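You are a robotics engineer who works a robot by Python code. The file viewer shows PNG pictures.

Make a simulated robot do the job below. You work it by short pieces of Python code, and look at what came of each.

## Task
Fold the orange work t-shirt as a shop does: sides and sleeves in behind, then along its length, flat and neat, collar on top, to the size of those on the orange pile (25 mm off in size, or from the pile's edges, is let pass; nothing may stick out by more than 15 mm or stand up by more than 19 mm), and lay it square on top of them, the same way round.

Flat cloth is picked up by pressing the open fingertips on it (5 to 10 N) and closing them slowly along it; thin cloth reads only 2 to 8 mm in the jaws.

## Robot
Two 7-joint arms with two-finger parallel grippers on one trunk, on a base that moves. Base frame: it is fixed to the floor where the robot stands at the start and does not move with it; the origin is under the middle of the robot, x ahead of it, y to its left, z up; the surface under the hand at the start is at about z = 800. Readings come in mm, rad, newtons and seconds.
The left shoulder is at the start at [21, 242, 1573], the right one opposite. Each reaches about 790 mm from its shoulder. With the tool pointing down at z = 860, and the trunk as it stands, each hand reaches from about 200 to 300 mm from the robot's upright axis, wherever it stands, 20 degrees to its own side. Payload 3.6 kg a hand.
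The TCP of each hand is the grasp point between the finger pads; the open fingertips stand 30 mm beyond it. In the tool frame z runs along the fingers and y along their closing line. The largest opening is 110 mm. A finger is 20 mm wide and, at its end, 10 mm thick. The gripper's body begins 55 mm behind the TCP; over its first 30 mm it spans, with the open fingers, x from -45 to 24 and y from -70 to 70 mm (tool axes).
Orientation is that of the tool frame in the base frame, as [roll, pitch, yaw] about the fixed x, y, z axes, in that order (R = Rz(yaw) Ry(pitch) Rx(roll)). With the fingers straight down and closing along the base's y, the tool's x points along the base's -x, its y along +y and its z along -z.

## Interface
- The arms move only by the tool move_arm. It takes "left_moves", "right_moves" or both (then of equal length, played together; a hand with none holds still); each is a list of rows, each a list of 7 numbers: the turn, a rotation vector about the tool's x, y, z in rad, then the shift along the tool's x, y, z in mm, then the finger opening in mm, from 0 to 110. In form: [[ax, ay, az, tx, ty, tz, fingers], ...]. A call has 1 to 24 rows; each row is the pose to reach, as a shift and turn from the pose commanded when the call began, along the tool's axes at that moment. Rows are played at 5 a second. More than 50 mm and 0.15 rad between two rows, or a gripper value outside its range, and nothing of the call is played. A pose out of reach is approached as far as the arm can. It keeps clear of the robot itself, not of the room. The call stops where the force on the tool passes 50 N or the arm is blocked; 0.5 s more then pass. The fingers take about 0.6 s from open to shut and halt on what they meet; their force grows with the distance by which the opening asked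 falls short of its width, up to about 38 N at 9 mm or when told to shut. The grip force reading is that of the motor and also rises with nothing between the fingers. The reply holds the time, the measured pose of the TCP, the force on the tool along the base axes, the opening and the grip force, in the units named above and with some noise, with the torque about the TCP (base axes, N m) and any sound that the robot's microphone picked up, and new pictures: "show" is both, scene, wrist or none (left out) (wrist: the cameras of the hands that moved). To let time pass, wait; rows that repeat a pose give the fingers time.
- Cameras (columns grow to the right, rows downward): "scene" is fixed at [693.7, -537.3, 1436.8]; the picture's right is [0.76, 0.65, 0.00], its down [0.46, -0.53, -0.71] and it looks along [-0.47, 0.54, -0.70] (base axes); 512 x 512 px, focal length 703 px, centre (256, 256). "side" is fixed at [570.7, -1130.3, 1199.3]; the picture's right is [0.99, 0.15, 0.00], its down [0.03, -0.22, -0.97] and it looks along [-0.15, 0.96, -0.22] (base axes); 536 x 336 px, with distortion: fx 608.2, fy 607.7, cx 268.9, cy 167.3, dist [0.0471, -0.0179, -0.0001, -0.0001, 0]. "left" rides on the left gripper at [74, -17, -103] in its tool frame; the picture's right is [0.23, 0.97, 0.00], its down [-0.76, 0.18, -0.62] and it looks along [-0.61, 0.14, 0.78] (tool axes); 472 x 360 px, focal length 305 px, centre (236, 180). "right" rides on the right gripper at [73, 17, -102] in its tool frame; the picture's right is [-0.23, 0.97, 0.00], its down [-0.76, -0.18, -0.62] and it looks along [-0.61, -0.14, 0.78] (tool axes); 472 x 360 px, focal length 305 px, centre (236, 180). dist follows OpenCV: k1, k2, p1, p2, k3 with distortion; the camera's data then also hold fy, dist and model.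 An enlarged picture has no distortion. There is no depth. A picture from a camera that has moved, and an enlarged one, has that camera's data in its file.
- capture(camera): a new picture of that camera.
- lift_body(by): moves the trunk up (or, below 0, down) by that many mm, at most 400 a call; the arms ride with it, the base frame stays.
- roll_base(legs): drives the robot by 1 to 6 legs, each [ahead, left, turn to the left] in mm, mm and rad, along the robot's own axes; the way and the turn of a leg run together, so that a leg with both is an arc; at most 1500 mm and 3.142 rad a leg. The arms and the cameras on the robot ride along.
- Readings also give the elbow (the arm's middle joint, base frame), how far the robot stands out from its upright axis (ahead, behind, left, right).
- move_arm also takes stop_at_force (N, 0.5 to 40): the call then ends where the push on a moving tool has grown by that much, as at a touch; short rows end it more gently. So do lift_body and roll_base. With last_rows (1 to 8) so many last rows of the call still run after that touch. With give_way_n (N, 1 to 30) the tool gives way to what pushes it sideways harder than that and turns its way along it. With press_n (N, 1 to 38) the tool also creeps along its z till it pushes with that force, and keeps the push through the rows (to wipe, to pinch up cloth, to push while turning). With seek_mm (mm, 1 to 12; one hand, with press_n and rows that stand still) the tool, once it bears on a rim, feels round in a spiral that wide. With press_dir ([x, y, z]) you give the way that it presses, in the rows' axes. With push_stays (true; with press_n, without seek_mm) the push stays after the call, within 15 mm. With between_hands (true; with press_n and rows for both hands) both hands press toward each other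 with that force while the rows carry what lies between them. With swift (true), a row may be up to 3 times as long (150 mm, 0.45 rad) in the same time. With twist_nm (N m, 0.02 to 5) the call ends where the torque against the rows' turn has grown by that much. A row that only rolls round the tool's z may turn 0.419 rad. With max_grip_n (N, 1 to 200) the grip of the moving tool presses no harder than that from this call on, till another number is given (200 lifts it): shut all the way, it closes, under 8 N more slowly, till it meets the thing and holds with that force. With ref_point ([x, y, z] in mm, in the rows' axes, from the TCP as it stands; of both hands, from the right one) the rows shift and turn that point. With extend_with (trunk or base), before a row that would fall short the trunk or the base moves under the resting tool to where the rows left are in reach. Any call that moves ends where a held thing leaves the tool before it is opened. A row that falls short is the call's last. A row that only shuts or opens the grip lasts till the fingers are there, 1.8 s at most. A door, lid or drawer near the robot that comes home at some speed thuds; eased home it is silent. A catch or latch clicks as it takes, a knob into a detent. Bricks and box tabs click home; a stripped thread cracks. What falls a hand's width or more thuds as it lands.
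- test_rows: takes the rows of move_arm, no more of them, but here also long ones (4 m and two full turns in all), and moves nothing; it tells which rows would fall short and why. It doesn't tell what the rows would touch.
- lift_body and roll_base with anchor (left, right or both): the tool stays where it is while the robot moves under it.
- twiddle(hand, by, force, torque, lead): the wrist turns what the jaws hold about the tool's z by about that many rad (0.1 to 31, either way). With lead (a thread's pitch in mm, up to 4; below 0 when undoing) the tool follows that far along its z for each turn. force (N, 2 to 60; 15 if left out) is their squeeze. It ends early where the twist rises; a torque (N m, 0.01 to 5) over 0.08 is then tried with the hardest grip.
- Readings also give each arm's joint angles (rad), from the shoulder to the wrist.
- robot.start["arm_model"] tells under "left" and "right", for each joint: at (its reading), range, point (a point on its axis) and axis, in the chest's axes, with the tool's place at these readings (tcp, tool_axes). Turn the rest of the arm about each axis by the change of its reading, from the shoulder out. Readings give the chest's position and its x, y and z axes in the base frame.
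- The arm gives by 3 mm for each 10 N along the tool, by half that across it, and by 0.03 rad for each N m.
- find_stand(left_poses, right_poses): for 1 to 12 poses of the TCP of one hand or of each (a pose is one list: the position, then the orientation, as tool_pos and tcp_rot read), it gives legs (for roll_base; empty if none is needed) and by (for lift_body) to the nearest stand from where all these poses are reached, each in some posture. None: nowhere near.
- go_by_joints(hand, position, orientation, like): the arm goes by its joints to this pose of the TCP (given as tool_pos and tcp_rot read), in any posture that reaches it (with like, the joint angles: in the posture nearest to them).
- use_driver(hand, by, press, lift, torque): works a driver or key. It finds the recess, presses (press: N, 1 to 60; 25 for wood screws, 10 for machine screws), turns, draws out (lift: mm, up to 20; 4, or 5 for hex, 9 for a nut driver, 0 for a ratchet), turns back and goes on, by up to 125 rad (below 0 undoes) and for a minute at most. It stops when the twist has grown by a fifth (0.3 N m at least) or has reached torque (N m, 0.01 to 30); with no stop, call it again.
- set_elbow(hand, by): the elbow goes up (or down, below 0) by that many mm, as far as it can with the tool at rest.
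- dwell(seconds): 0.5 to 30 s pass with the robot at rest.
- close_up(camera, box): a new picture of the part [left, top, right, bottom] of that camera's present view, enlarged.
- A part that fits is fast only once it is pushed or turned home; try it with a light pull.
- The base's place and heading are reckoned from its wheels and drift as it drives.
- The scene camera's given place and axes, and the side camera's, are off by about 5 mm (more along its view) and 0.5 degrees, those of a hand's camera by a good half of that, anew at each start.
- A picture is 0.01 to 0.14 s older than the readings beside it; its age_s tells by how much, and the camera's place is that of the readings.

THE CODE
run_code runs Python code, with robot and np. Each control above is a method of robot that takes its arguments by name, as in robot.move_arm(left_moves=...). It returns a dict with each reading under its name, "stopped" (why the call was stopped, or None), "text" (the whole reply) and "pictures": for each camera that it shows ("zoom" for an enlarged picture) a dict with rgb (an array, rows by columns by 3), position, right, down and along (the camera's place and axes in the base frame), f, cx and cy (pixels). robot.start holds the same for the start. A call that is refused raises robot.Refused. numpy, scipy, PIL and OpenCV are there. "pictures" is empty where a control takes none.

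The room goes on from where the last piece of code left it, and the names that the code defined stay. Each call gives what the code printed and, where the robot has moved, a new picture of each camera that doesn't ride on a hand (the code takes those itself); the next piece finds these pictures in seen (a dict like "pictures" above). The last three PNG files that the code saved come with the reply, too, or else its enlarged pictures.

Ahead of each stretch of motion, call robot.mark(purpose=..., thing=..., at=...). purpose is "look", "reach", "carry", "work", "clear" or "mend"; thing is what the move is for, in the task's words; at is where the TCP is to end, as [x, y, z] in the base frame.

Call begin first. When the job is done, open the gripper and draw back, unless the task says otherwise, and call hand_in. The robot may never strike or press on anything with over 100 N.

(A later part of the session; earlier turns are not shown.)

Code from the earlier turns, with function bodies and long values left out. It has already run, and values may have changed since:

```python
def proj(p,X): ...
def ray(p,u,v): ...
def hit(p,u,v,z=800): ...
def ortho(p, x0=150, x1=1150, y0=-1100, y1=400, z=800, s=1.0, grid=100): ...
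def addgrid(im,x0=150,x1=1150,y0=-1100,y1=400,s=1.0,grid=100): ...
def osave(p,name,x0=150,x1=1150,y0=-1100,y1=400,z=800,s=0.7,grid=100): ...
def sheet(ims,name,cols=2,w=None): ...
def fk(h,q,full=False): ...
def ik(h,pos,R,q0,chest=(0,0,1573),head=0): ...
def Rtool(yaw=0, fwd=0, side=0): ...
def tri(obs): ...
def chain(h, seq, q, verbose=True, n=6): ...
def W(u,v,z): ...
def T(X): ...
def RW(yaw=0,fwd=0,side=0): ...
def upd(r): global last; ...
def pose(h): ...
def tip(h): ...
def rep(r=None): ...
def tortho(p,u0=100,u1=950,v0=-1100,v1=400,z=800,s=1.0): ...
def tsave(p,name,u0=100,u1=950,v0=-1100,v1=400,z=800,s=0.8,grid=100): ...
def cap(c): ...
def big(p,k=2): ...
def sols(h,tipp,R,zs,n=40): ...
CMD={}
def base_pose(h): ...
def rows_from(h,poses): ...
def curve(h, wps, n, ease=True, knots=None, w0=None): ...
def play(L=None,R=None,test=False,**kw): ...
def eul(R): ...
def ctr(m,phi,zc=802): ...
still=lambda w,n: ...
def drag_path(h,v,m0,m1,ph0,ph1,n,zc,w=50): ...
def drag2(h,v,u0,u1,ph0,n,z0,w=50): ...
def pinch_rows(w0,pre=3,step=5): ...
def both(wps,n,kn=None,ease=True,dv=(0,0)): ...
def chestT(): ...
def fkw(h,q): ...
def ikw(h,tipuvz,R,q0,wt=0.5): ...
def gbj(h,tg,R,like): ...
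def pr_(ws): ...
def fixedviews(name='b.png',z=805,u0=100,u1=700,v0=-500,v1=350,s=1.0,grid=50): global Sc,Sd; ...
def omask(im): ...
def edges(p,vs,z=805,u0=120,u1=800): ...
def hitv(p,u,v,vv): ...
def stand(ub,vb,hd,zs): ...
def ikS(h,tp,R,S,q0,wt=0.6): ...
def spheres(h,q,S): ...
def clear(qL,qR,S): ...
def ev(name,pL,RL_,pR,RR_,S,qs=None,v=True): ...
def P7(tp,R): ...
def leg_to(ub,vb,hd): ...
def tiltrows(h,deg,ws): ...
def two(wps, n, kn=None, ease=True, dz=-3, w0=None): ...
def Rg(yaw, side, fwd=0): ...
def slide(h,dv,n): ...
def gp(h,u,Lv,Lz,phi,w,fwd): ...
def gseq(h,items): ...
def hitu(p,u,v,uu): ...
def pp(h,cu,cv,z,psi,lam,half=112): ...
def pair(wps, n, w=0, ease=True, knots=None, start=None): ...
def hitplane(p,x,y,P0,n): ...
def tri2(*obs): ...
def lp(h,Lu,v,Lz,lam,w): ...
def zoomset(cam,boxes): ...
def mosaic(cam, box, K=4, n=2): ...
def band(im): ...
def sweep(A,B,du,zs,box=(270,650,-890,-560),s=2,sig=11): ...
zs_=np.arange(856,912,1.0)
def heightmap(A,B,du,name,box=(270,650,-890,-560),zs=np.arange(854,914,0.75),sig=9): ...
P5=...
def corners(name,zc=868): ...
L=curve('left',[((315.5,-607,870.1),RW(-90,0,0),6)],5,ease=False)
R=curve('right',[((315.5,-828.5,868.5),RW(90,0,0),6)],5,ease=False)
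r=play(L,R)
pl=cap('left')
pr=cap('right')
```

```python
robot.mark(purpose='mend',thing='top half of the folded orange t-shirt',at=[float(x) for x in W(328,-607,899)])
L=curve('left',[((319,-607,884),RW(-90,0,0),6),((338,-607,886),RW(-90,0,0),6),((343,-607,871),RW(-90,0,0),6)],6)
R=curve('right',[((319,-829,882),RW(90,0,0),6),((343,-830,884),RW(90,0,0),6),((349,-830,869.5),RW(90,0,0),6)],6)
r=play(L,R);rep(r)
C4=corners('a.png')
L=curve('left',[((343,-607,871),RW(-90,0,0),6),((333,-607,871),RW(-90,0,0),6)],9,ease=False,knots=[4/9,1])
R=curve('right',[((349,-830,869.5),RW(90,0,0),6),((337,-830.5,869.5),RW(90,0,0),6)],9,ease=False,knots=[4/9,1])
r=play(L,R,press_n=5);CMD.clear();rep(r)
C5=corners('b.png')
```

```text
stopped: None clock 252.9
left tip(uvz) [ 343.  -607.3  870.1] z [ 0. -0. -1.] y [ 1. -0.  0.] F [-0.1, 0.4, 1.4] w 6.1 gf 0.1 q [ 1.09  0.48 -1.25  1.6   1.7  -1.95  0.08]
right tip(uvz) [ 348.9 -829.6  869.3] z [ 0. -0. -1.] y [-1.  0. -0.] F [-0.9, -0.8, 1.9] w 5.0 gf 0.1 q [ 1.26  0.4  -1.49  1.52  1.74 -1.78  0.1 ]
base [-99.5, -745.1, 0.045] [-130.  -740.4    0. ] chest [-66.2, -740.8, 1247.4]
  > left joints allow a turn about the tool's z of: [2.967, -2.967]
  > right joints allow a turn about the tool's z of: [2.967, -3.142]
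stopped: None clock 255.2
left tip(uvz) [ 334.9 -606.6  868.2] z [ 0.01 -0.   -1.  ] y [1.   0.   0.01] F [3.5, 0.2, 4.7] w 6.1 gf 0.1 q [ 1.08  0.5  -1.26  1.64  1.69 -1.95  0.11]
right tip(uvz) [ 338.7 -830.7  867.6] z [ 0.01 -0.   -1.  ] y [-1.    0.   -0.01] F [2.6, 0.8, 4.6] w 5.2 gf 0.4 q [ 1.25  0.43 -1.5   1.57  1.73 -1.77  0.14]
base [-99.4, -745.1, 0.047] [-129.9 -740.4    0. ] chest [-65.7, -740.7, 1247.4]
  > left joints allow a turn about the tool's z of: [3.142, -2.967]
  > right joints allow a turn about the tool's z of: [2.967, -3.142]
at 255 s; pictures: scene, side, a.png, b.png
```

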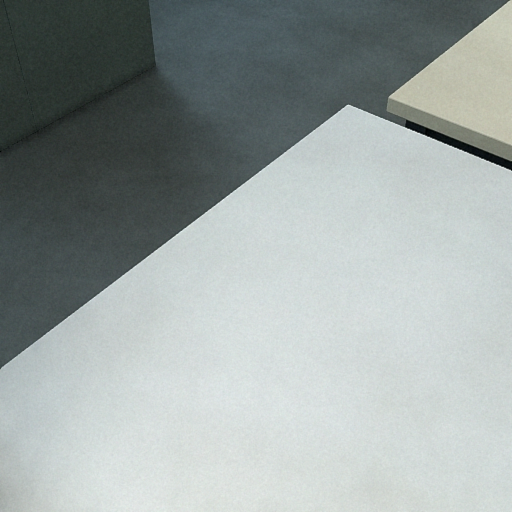

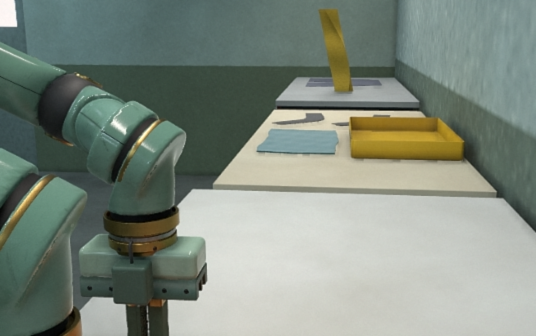

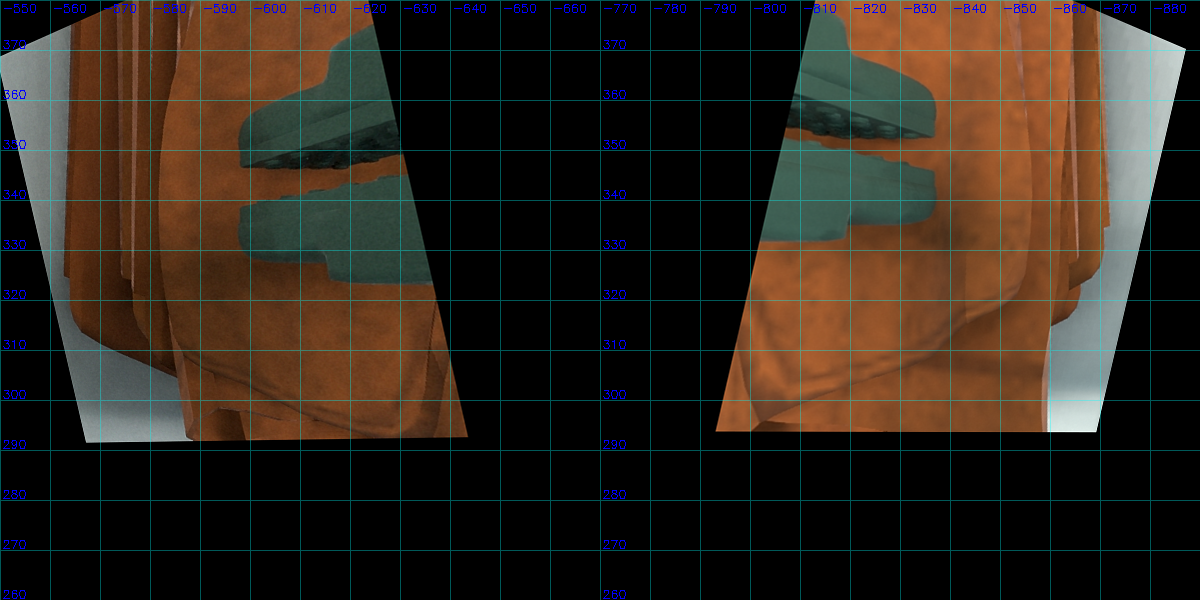

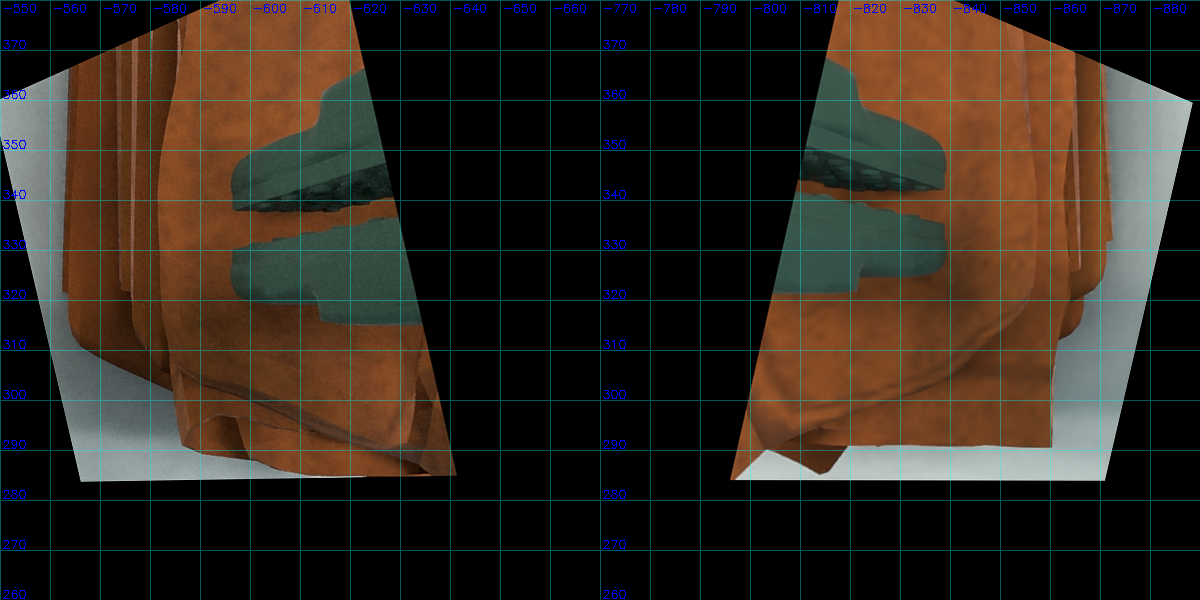

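```python
pl=cap('left');pr=cap('right');P6={'l':pl,'r':pr}
sheet([big(pl,2),big(pr,2)],'a.png')
ims=[tsave(P5['l'],None,400,520,-700,-580,890,3.5,20),tsave(pl,None,400,520,-700,-580,890,3.5,20),tsave(P5['r'],None,400,520,-860,-740,883,3.5,20),tsave(pr,None,400,520,-860,-740,883,3.5,20)]
sheet(ims,'b.png',cols=4)
```

```text
at 255 s; pictures: a.png, b.png
```

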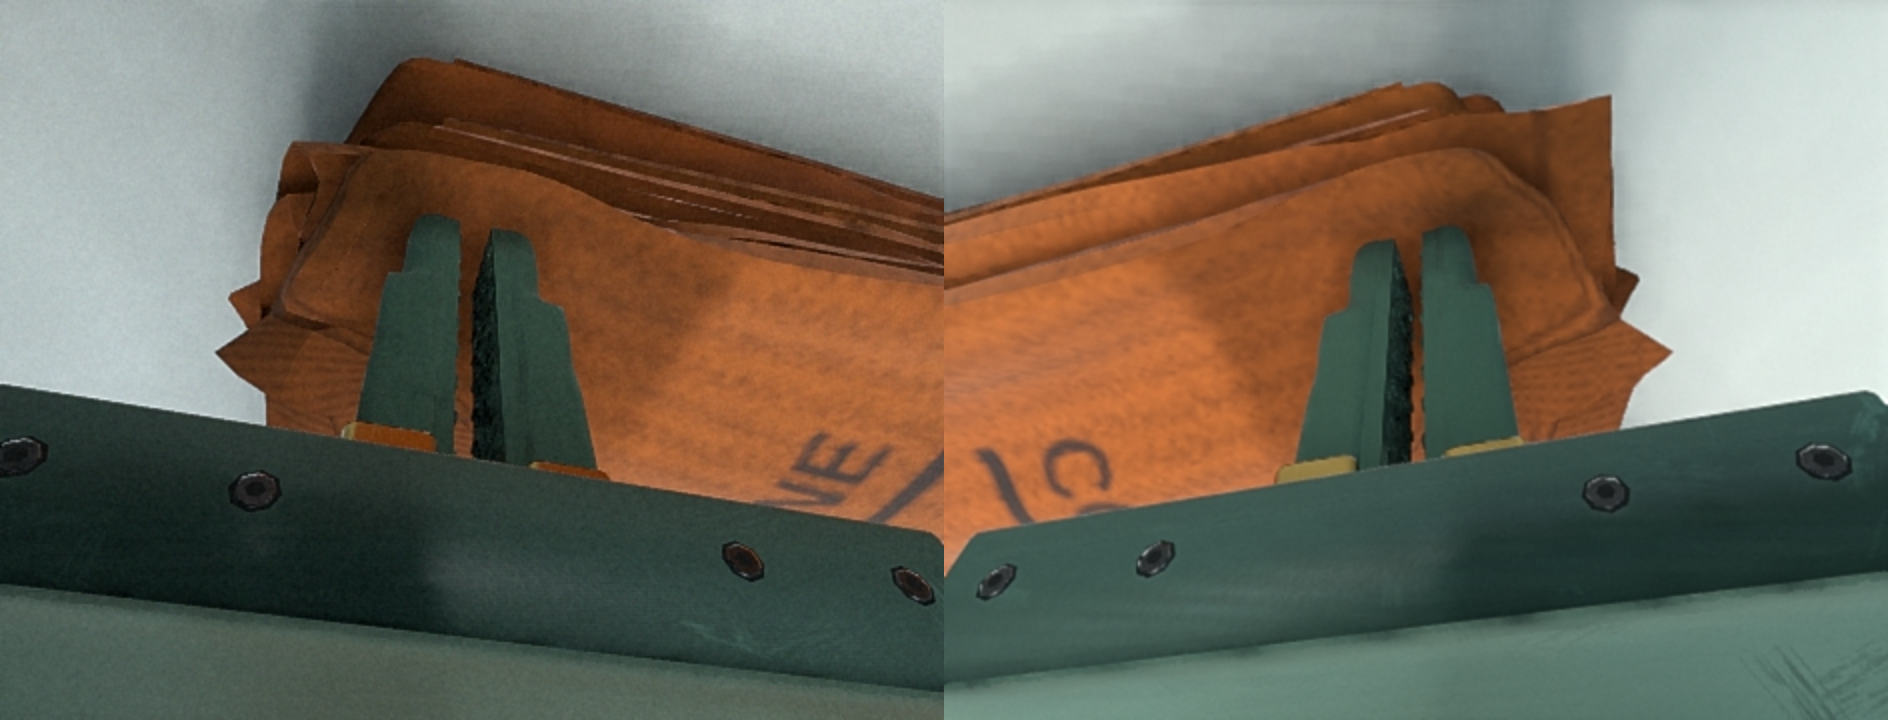

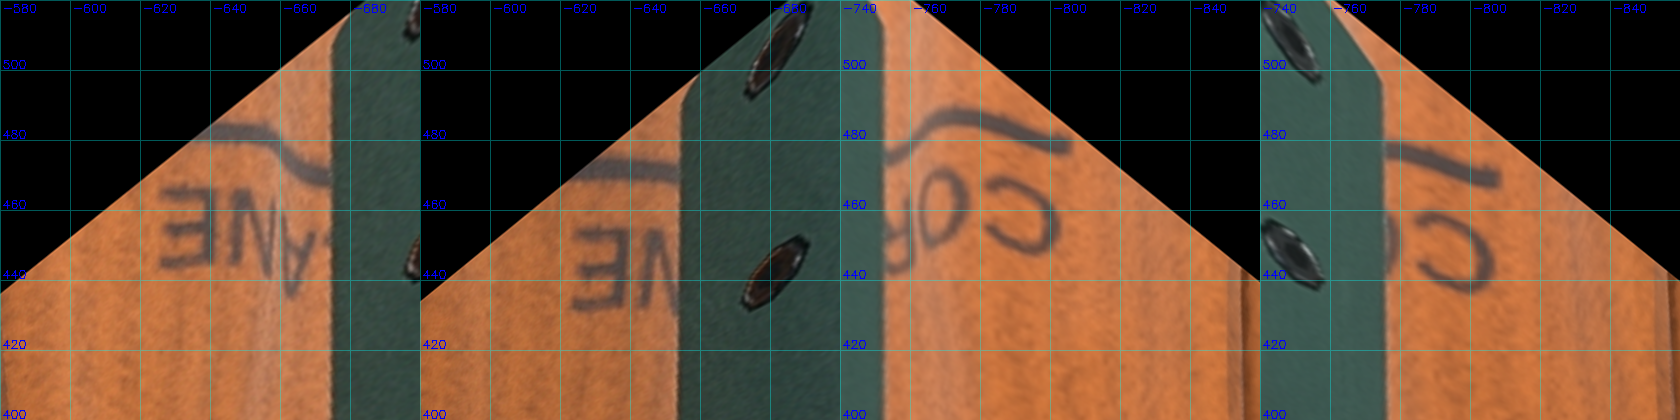

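```python
robot.mark(purpose='mend',thing='shoulder corners of the folded orange t-shirt',at=[float(x) for x in W(328,-592,899)])
L=curve('left',[((335,-606,886),RW(-90,0,0),6),((338,-594,890),RW(-90,0,0),6),((339,-592,871),RW(-90,0,0),6)],6)
R=curve('right',[((339,-831,885),RW(90,0,0),6),((346,-844,889),RW(90,0,0),6),((348,-846,869.5),RW(90,0,0),6)],6)
r=play(L,R);rep(r)
def corners(name,zc=868):
    a=robot.close_up(camera='left',box=[100,15,320,183])['pictures']['zoom'];b=robot.close_up(camera='right',box=[160,15,380,183])['pictures']['zoom']
    ia=tsave(a,None,250,370,-660,-540,zc,5,10);ib=tsave(b,None,250,370,-890,-770,zc,5,10)
    sheet([ia,ib],name);return a,b
C6=corners('a.png')
L=curve('left',[((339,-592,871),RW(-90,0,0),6),((329,-592,871),RW(-90,0,0),6)],9,ease=False,knots=[4/9,1])
R=curve('right',[((348,-846,869.5),RW(90,0,0),6),((335,-846,869.5),RW(90,0,0),6)],9,ease=False,knots=[4/9,1])
r=play(L,R,press_n=8);CMD.clear();rep(r)
C7=corners('b.png')
```

```text
stopped: None clock 256.9
left tip(uvz) [ 337.8 -592.3  869.3] z [-0. -0. -1.] y [ 1.  0. -0.] F [0.0, 0.2, 1.3] w 6.1 gf 0.2 q [ 1.09  0.52 -1.25  1.63  1.71 -1.94  0.07]
right tip(uvz) [ 346.4 -846.   868.6] z [-0.01  0.01 -1.  ] y [-1.    0.    0.01] F [-0.3, 0.3, 3.4] w 5.0 gf 0.1 q [ 1.25  0.46 -1.48  1.55  1.75 -1.77  0.07]
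base [-99.4, -745.1, 0.045] [-129.9 -740.4    0. ] chest [-66.3, -740.8, 1247.5]
  > left joints allow a turn about the tool's z of: [2.967, -2.967]
  > right joints allow a turn about the tool's z of: [2.967, -3.142]
stopped: None clock 259.3
left tip(uvz) [ 329.8 -592.1  867. ] z [-0. -0. -1.] y [ 1. -0. -0.] F [4.1, 0.5, 6.8] w 6.1 gf 0.1 q [ 1.07  0.54 -1.26  1.66  1.7  -1.94  0.09]
right tip(uvz) [ 336.6 -846.2  867.2] z [ 0.  0. -1.] y [-1.  0. -0.] F [4.5, 0.4, 7.6] w 5.2 gf 0.6 q [ 1.24  0.48 -1.49  1.6   1.73 -1.76  0.11]
base [-99.4, -745.1, 0.047] [-129.9 -740.4    0. ] chest [-65.8, -740.6, 1247.4]
  > left joints allow a turn about the tool's z of: [3.142, -2.967]
  > right joints allow a turn about the tool's z of: [2.967, -3.142]
at 259 s; pictures: scene, side, a.png, b.png
```

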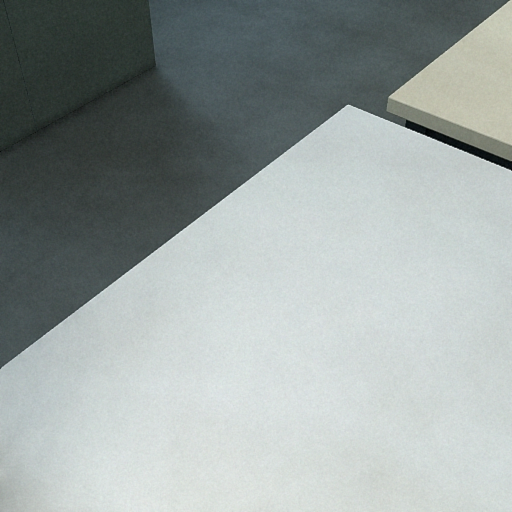

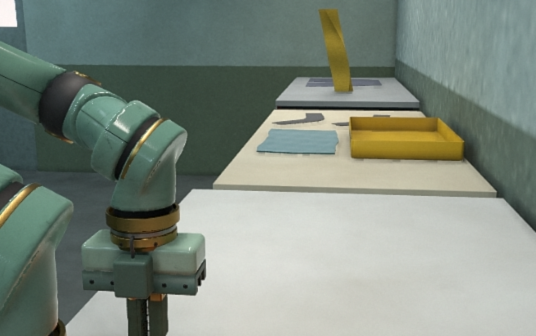

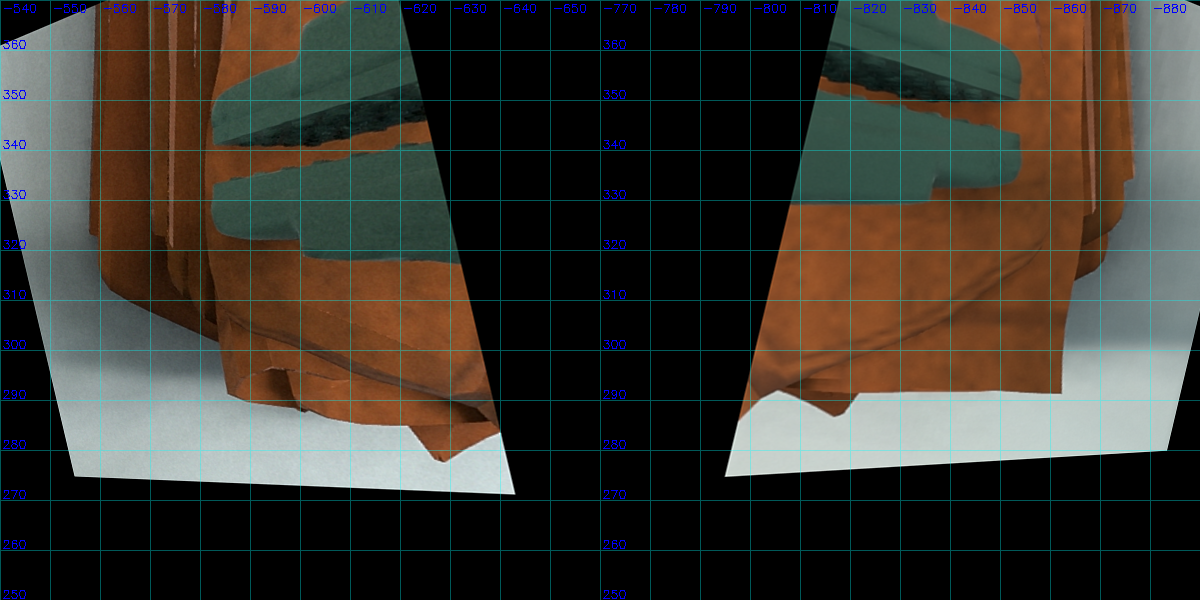

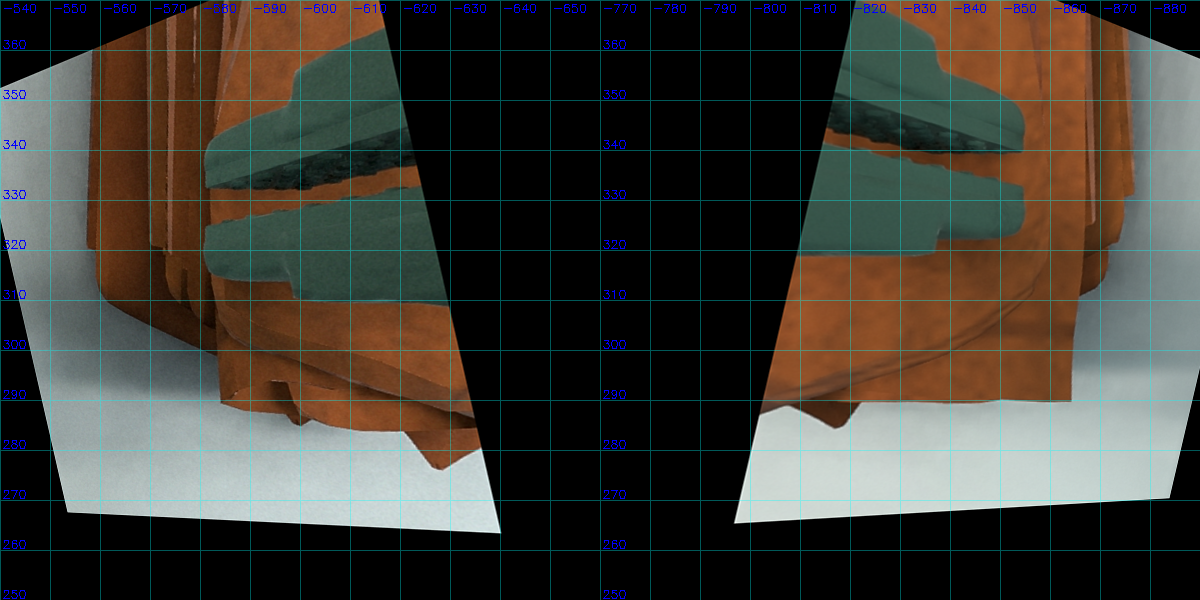

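```python
a=T(tip('left'));b=T(tip('right'))
L=curve('left',[((a[0]-11,-592,a[2]),RW(-90,0,0),6)],7,ease=False)
R=curve('right',[((b[0]-13,-846,b[2]),RW(90,0,0),6)],7,ease=False)
r=play(L,R,press_n=8);CMD.clear();rep(r)
C8=corners('b.png')
pl=cap('left');pr=cap('right');P7={'l':pl,'r':pr}
sheet([big(pl,2),big(pr,2)],'a.png')
```

```text
stopped: None clock 261.4
left tip(uvz) [ 318.8 -592.2  866.6] z [ 0. -0. -1.] y [ 1. -0.  0.] F [5.0, 0.5, 7.5] w 6.1 gf 0.2 q [ 1.06  0.56 -1.27  1.72  1.7  -1.94  0.13]
right tip(uvz) [ 323.  -845.7  867.3] z [ 0.   -0.01 -1.  ] y [-1.  0. -0.] F [4.3, 0.1, 7.8] w 5.5 gf 0.3 q [ 1.24  0.49 -1.5   1.66  1.73 -1.78  0.16]
base [-99.4, -745.1, 0.045] [-129.9 -740.4    0. ] chest [-65.8, -740.7, 1247.4]
  > left joints allow a turn about the tool's z of: [3.142, -2.793]
  > right joints allow a turn about the tool's z of: [2.793, -3.142]
at 262 s; pictures: scene, side, b.png, a.png
```

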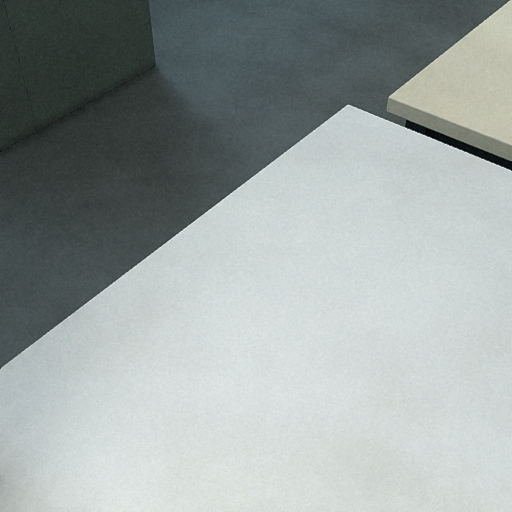

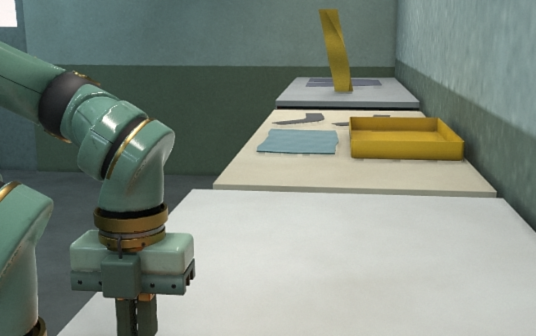

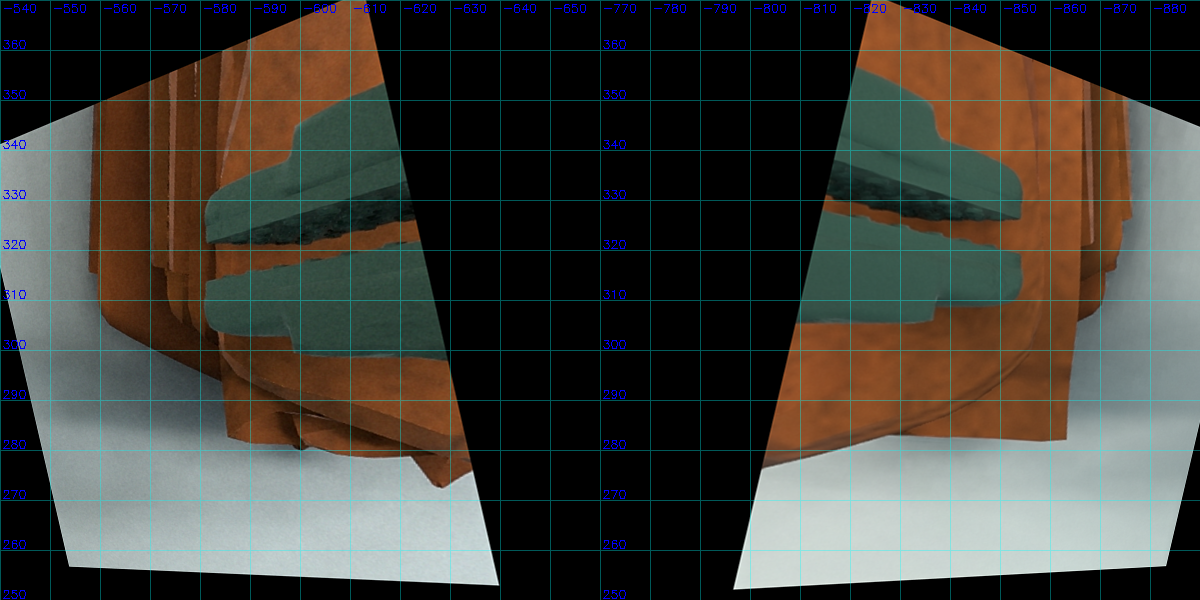

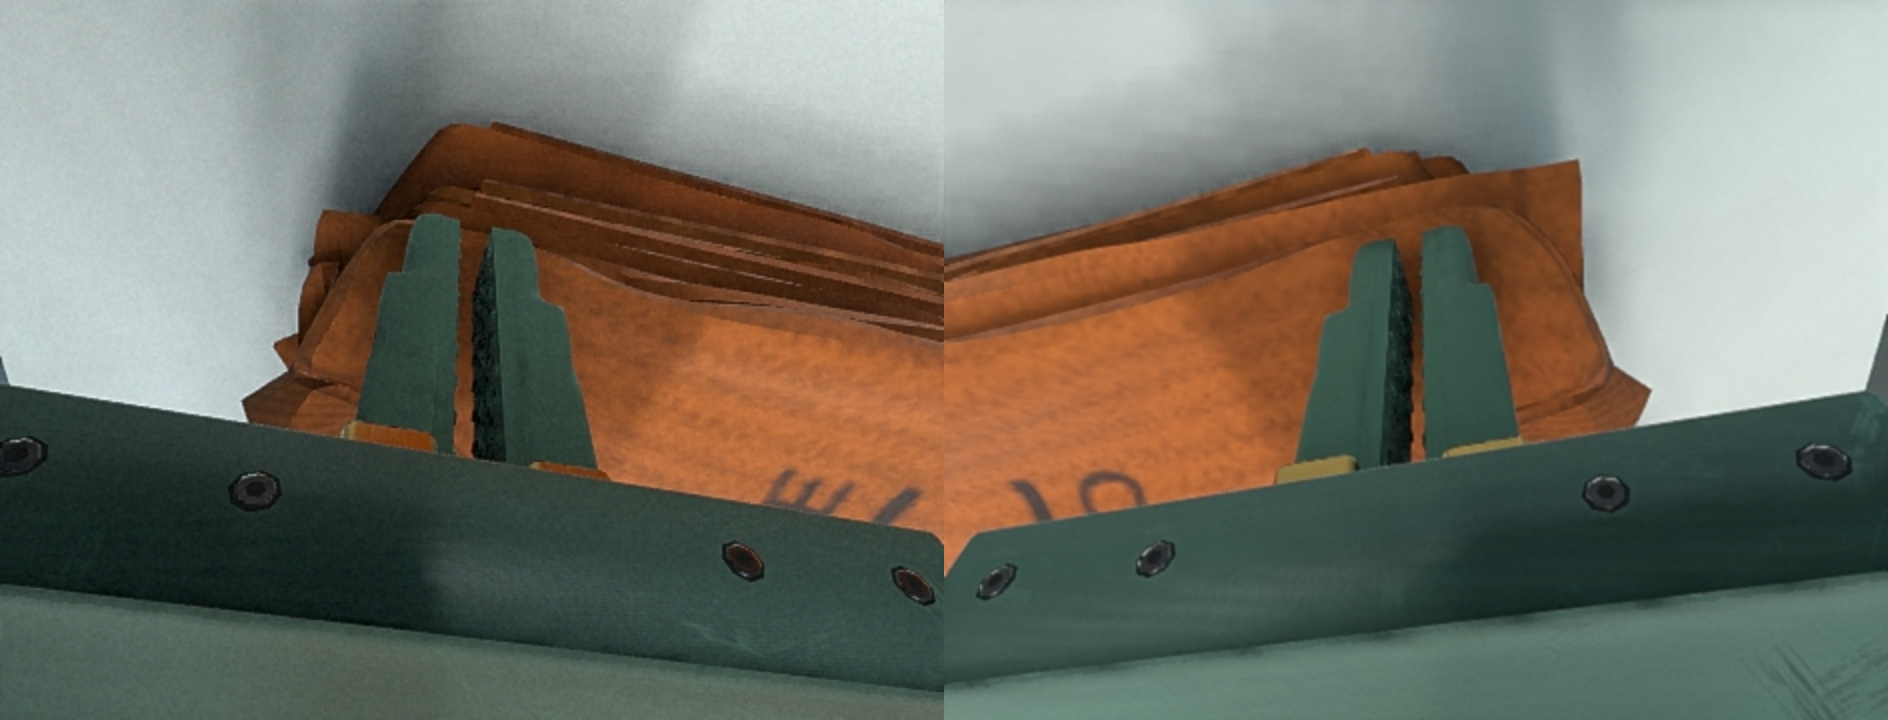

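```python
L=curve('left',[((321,-591,900),RW(-90,0,0),6),((385,-575,1040),RW(-90,4,0),70),((425,-570,1128),RW(-90,8,0),110)],11,w0=6)
R=curve('right',[((325,-847,900),RW(90,0,0),6),((385,-865,1040),RW(90,4,0),70),((425,-870,1128),RW(90,8,0),110)],11,w0=6)
robot.mark(purpose='look',thing='folded orange t-shirt on the pile',at=[float(x) for x in L[-1][0]-30*L[-1][1][:,2]])
t=play(L,R,test=True)
if 'short' not in t['text']:
    r=play(L,R);rep(r)
    ML2=mosaic('left',[20,0,360,220]);MR2=mosaic('right',[110,0,450,220])
    il=tsave(ML2,None,230,690,-920,-520,872,2.2,50);ir=tsave(MR2,None,230,690,-920,-520,872,2.2,50)
    sheet([ML2['rgb'],MR2['rgb']],'a.png',cols=1)
    sheet([il,ir],'b.png')
    for du in (3,4,5,6):
        C=sweep(ML2,MR2,du,zs_);print(du,C.max(0)[140:500,100:560].mean())
```

```text
every row is in reach
stopped: None clock 264.3
left tip(uvz) [ 425.8 -570.8 1123.2] z [ 0.13  0.01 -0.99] y [0.99 0.   0.13] F [0.5, 0.3, -0.6] w 110.0 gf 0.0 q [ 1.66  0.49 -1.24  1.44  2.24 -2.3   0.17]
right tip(uvz) [ 425.8 -870.3 1123.5] z [ 0.13  0.01 -0.99] y [-0.99 -0.   -0.13] F [-0.2, -0.4, 0.0] w 109.8 gf 0.1 q [ 1.77  0.46 -1.41  1.42  2.24 -2.11  0.12]
base [-99.4, -745.1, 0.045] [-129.9 -740.4    0. ] chest [-65.6, -740.7, 1247.6]
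  > left joints allow a turn about the tool's z of: [3.491, -3.491]
  > right joints allow a turn about the tool's z of: [3.491, -3.491]
3 0.5026109
4 0.6455187
5 0.7121749
6 0.63177454
at 264 s; pictures: scene, side, a.png, b.png
```

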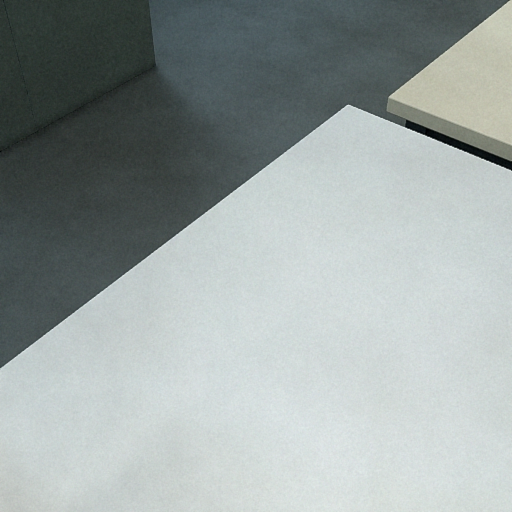

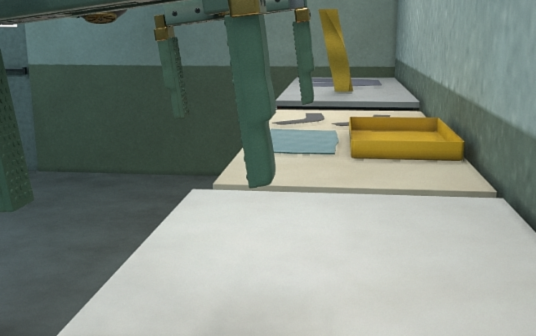

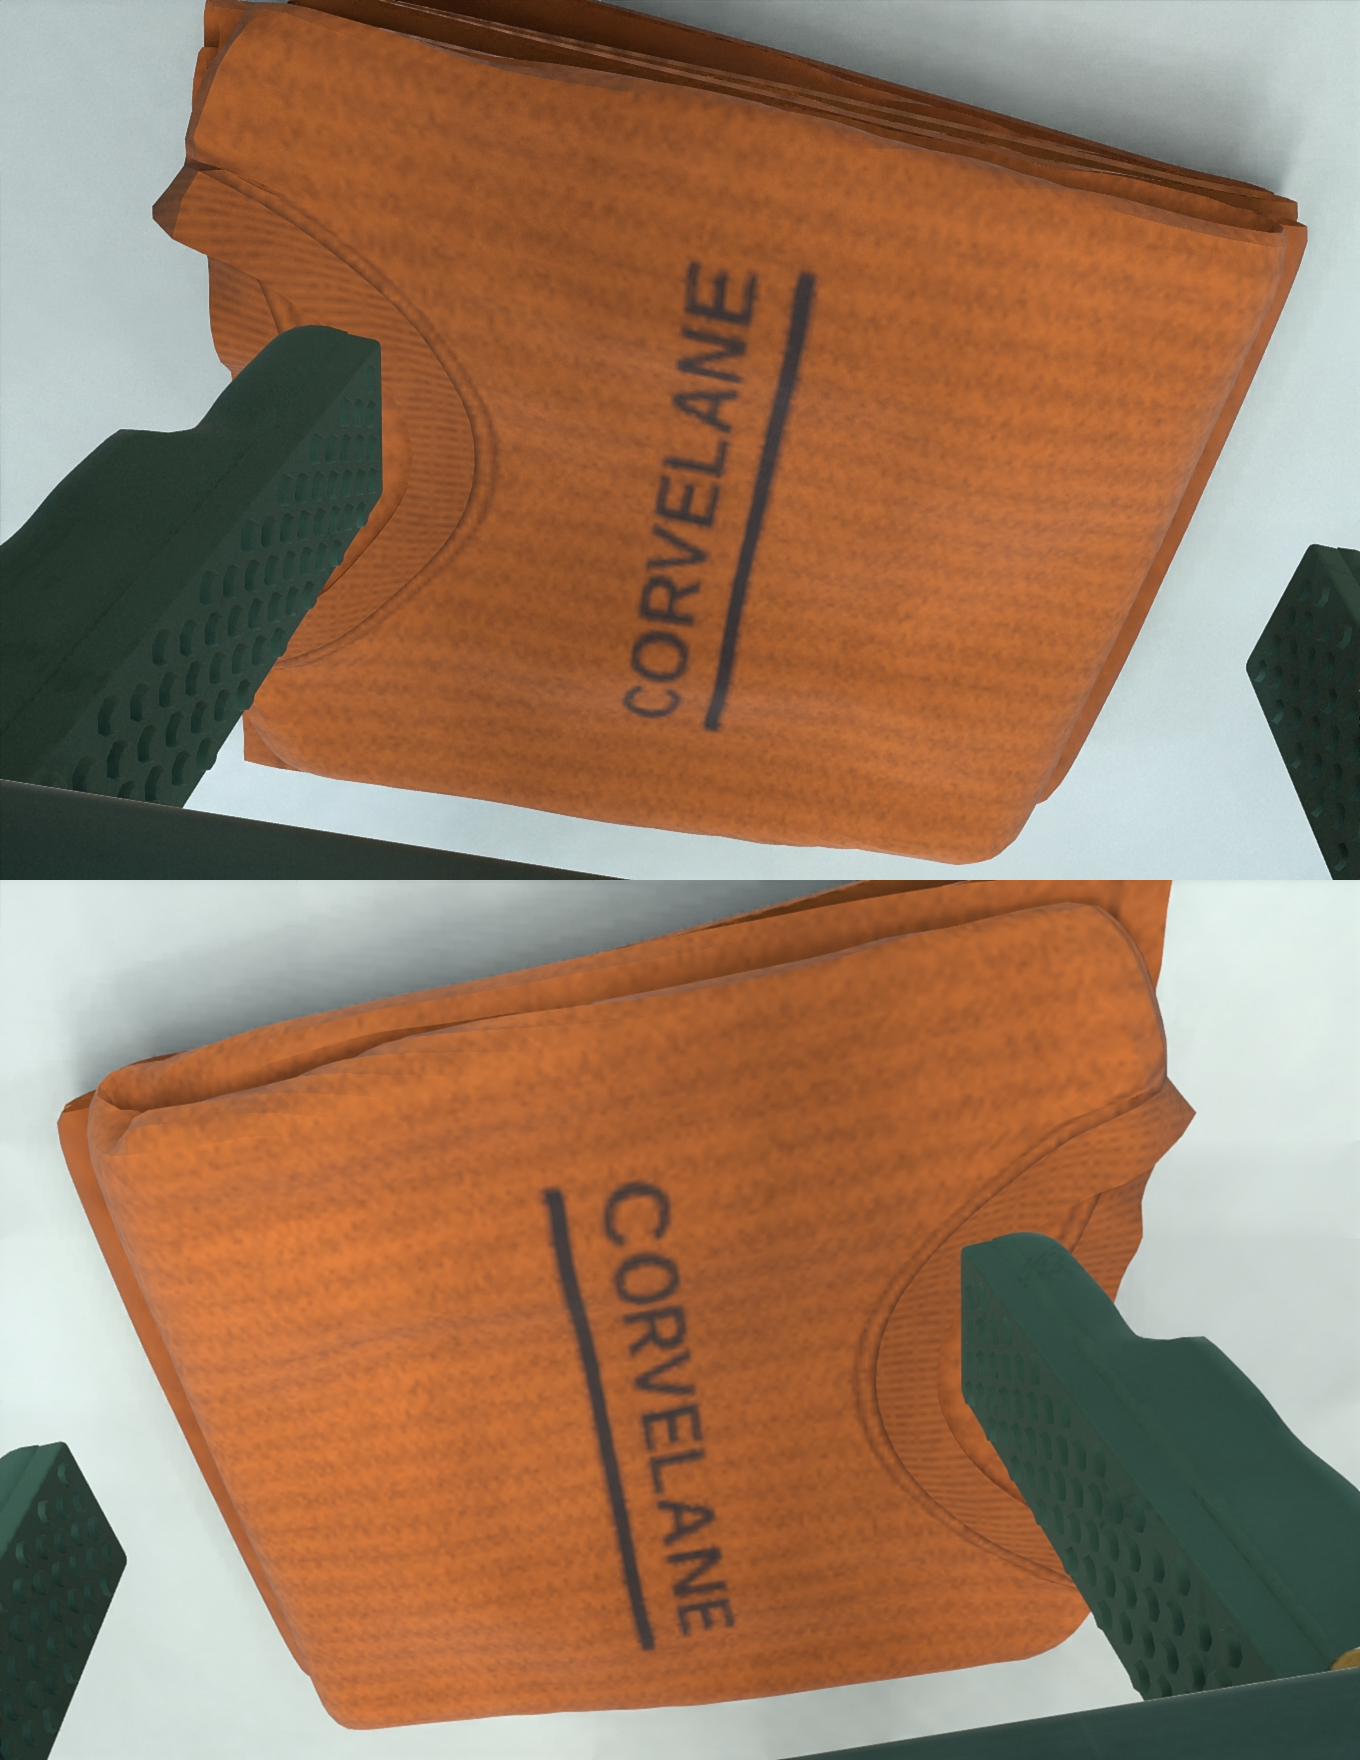

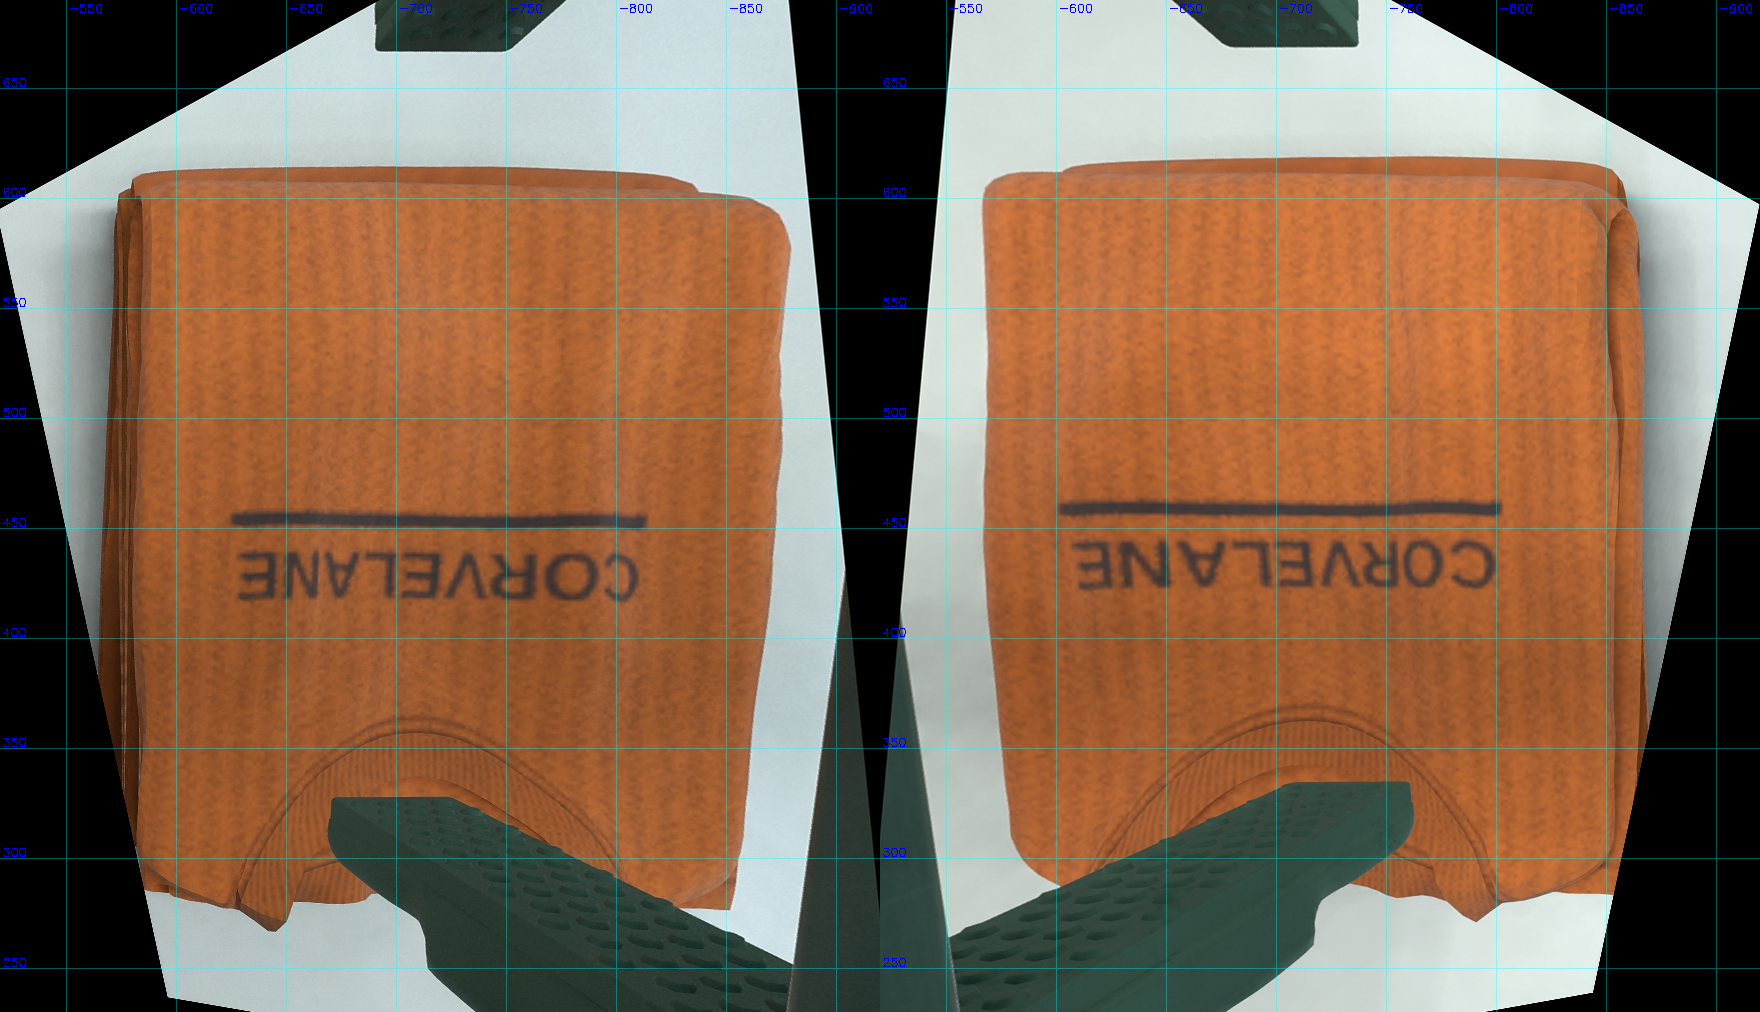

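```python
Hm2,Q2=heightmap(ML2,MR2,5.0,'a.png',box=(250,630,-890,-560))
il=tsave(ML2,None,250,370,-890,-560,868,4.5,20);ir=tsave(MR2,None,250,370,-890,-560,868,4.5,20)
sheet([il,ir],'b.png',cols=1)
```

```text
at 264 s; pictures: a.png, b.png
```

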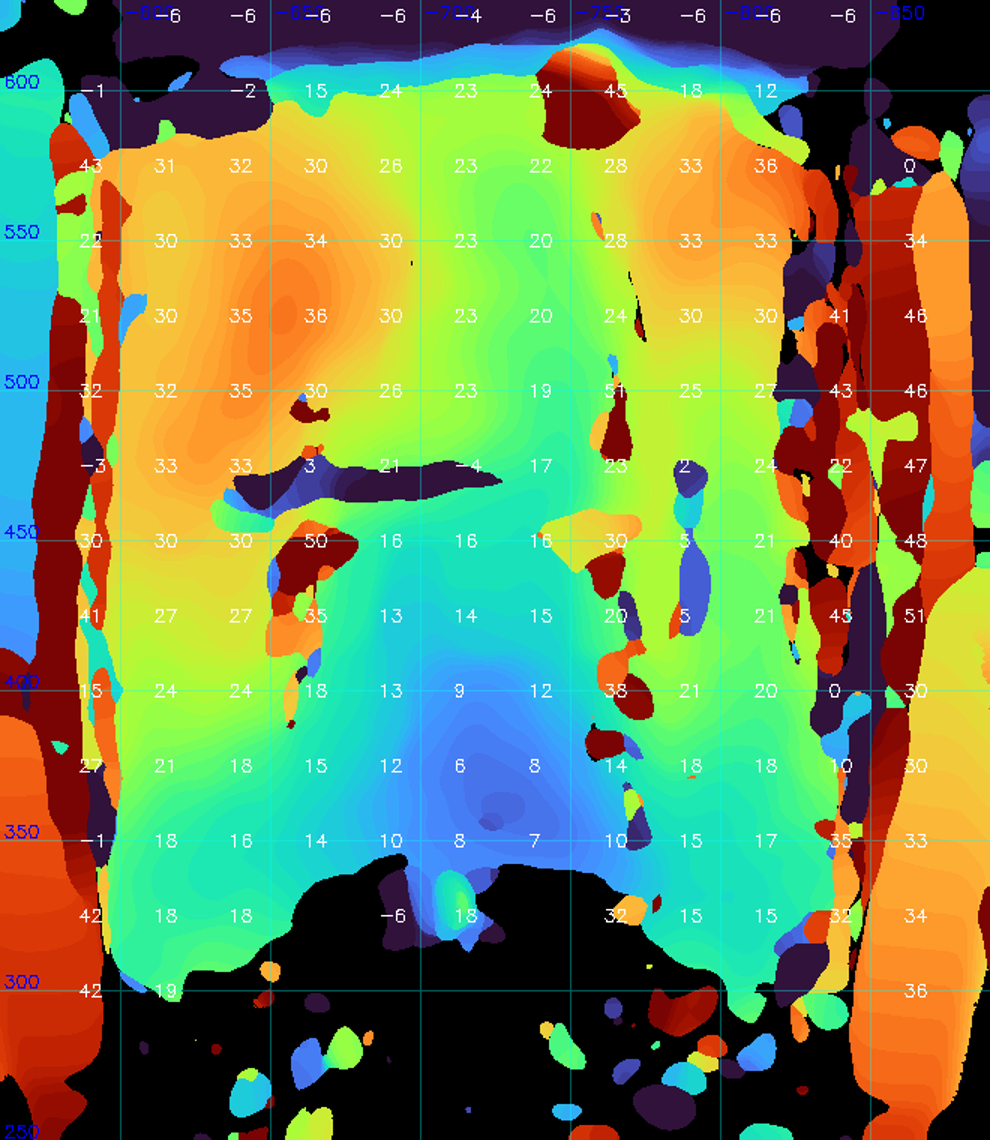

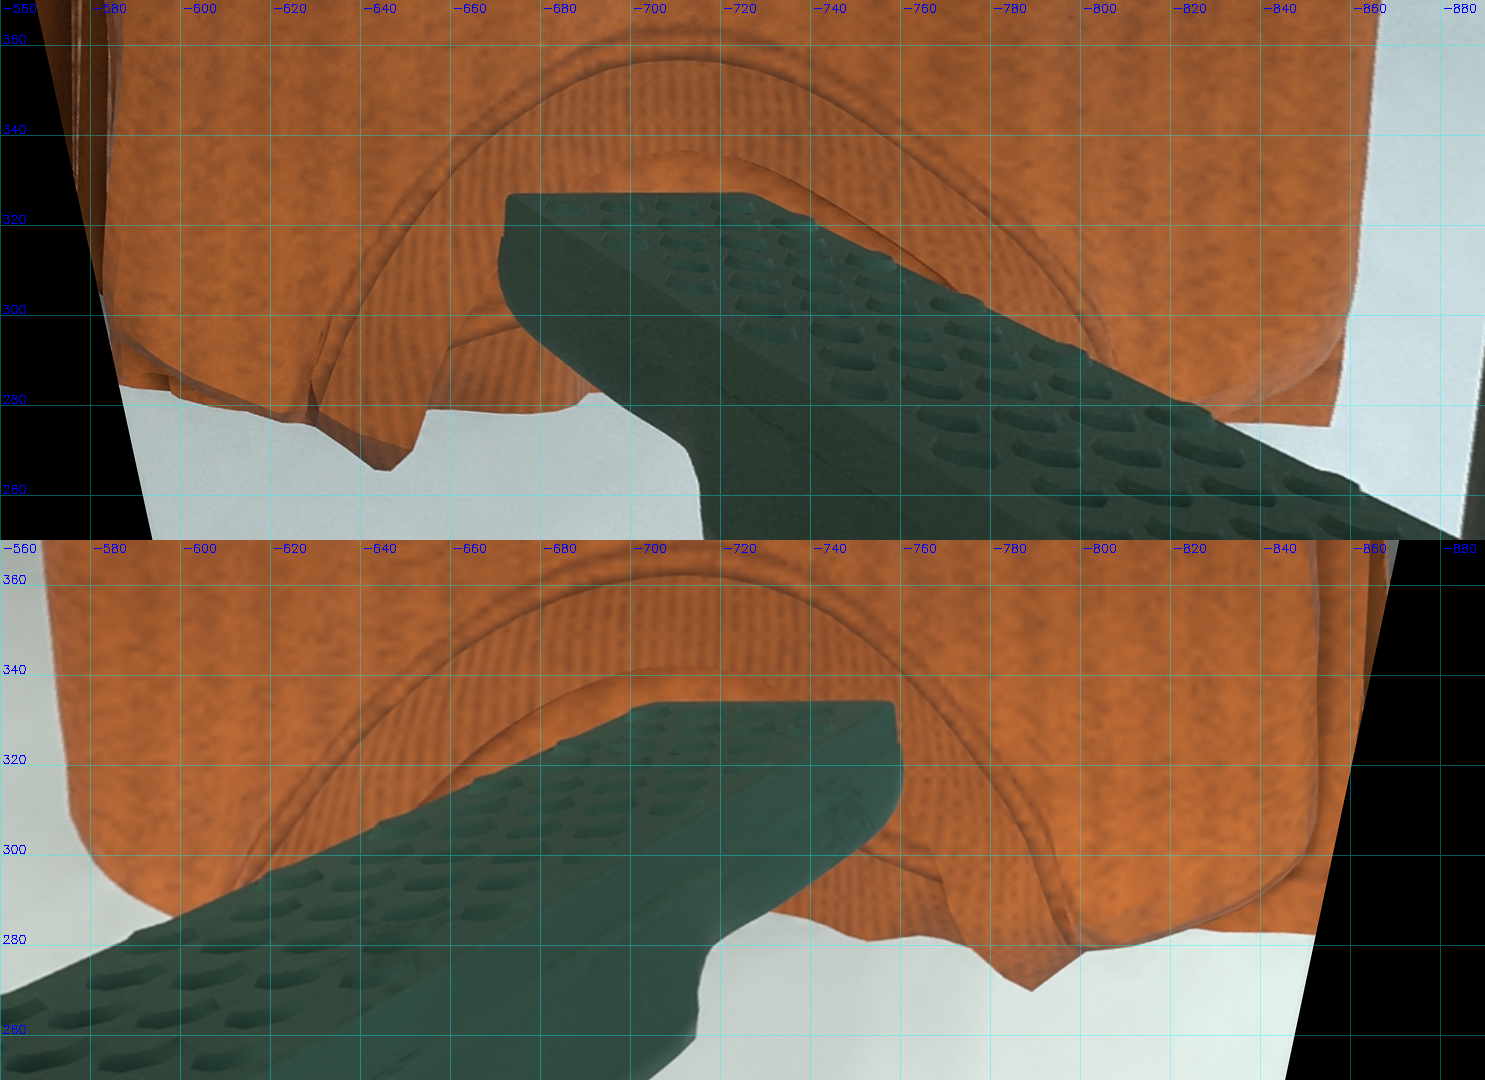

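```python
L=curve('left',[((520,-585,1010),RW(-90,26,0),50),((580,-598,915),RW(-90,38,0),4)],11,w0=110)
R=curve('right',[((520,-855,1015),RW(90,26,0),50),((578,-840,922),RW(90,38,0),4)],11,w0=110)
robot.mark(purpose='reach',thing='fold end of the orange t-shirt',at=[float(x) for x in L[-1][0]-30*L[-1][1][:,2]])
t=play(L,R,test=True)
if 'short' not in t['text']:
    r=play(L,R);rep(r)
    pl=cap('left');pr=cap('right');P8={'l':pl,'r':pr}
    sheet([big(pl,2),big(pr,2)],'a.png')
    zl=robot.close_up(camera='left',box=[60,10,260,163])['pictures']['zoom'];zr=robot.close_up(camera='right',box=[210,10,410,163])['pictures']['zoom']
    sheet([big(zl,2),big(zr,2)],'b.png')
```

```text
every row is in reach
stopped: None clock 267.0
left tip(uvz) [ 580.4 -598.6  915.6] z [ 0.61 -0.   -0.79] y [0.79 0.   0.61] F [0.8, -0.1, -0.5] w 4.0 gf 0.1 q [ 1.19  0.25 -1.16  0.99  0.92 -1.21 -0.45]
right tip(uvz) [ 576.9 -840.6  920.3] z [ 0.61 -0.   -0.79] y [-0.79 -0.   -0.61] F [0.1, 0.0, -0.3] w 3.6 gf 0.1 q [ 1.31  0.22 -1.41  0.98  1.03 -1.18 -0.3 ]
base [-99.4, -745.1, 0.045] [-129.9 -740.4    0. ] chest [-65.9, -741.1, 1248.5]
  > left joints allow a turn about the tool's z of: [2.793, -4.189]
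  > right joints allow a turn about the tool's z of: [4.189, -2.793]
at 267 s; pictures: scene, side, a.png, b.png
```

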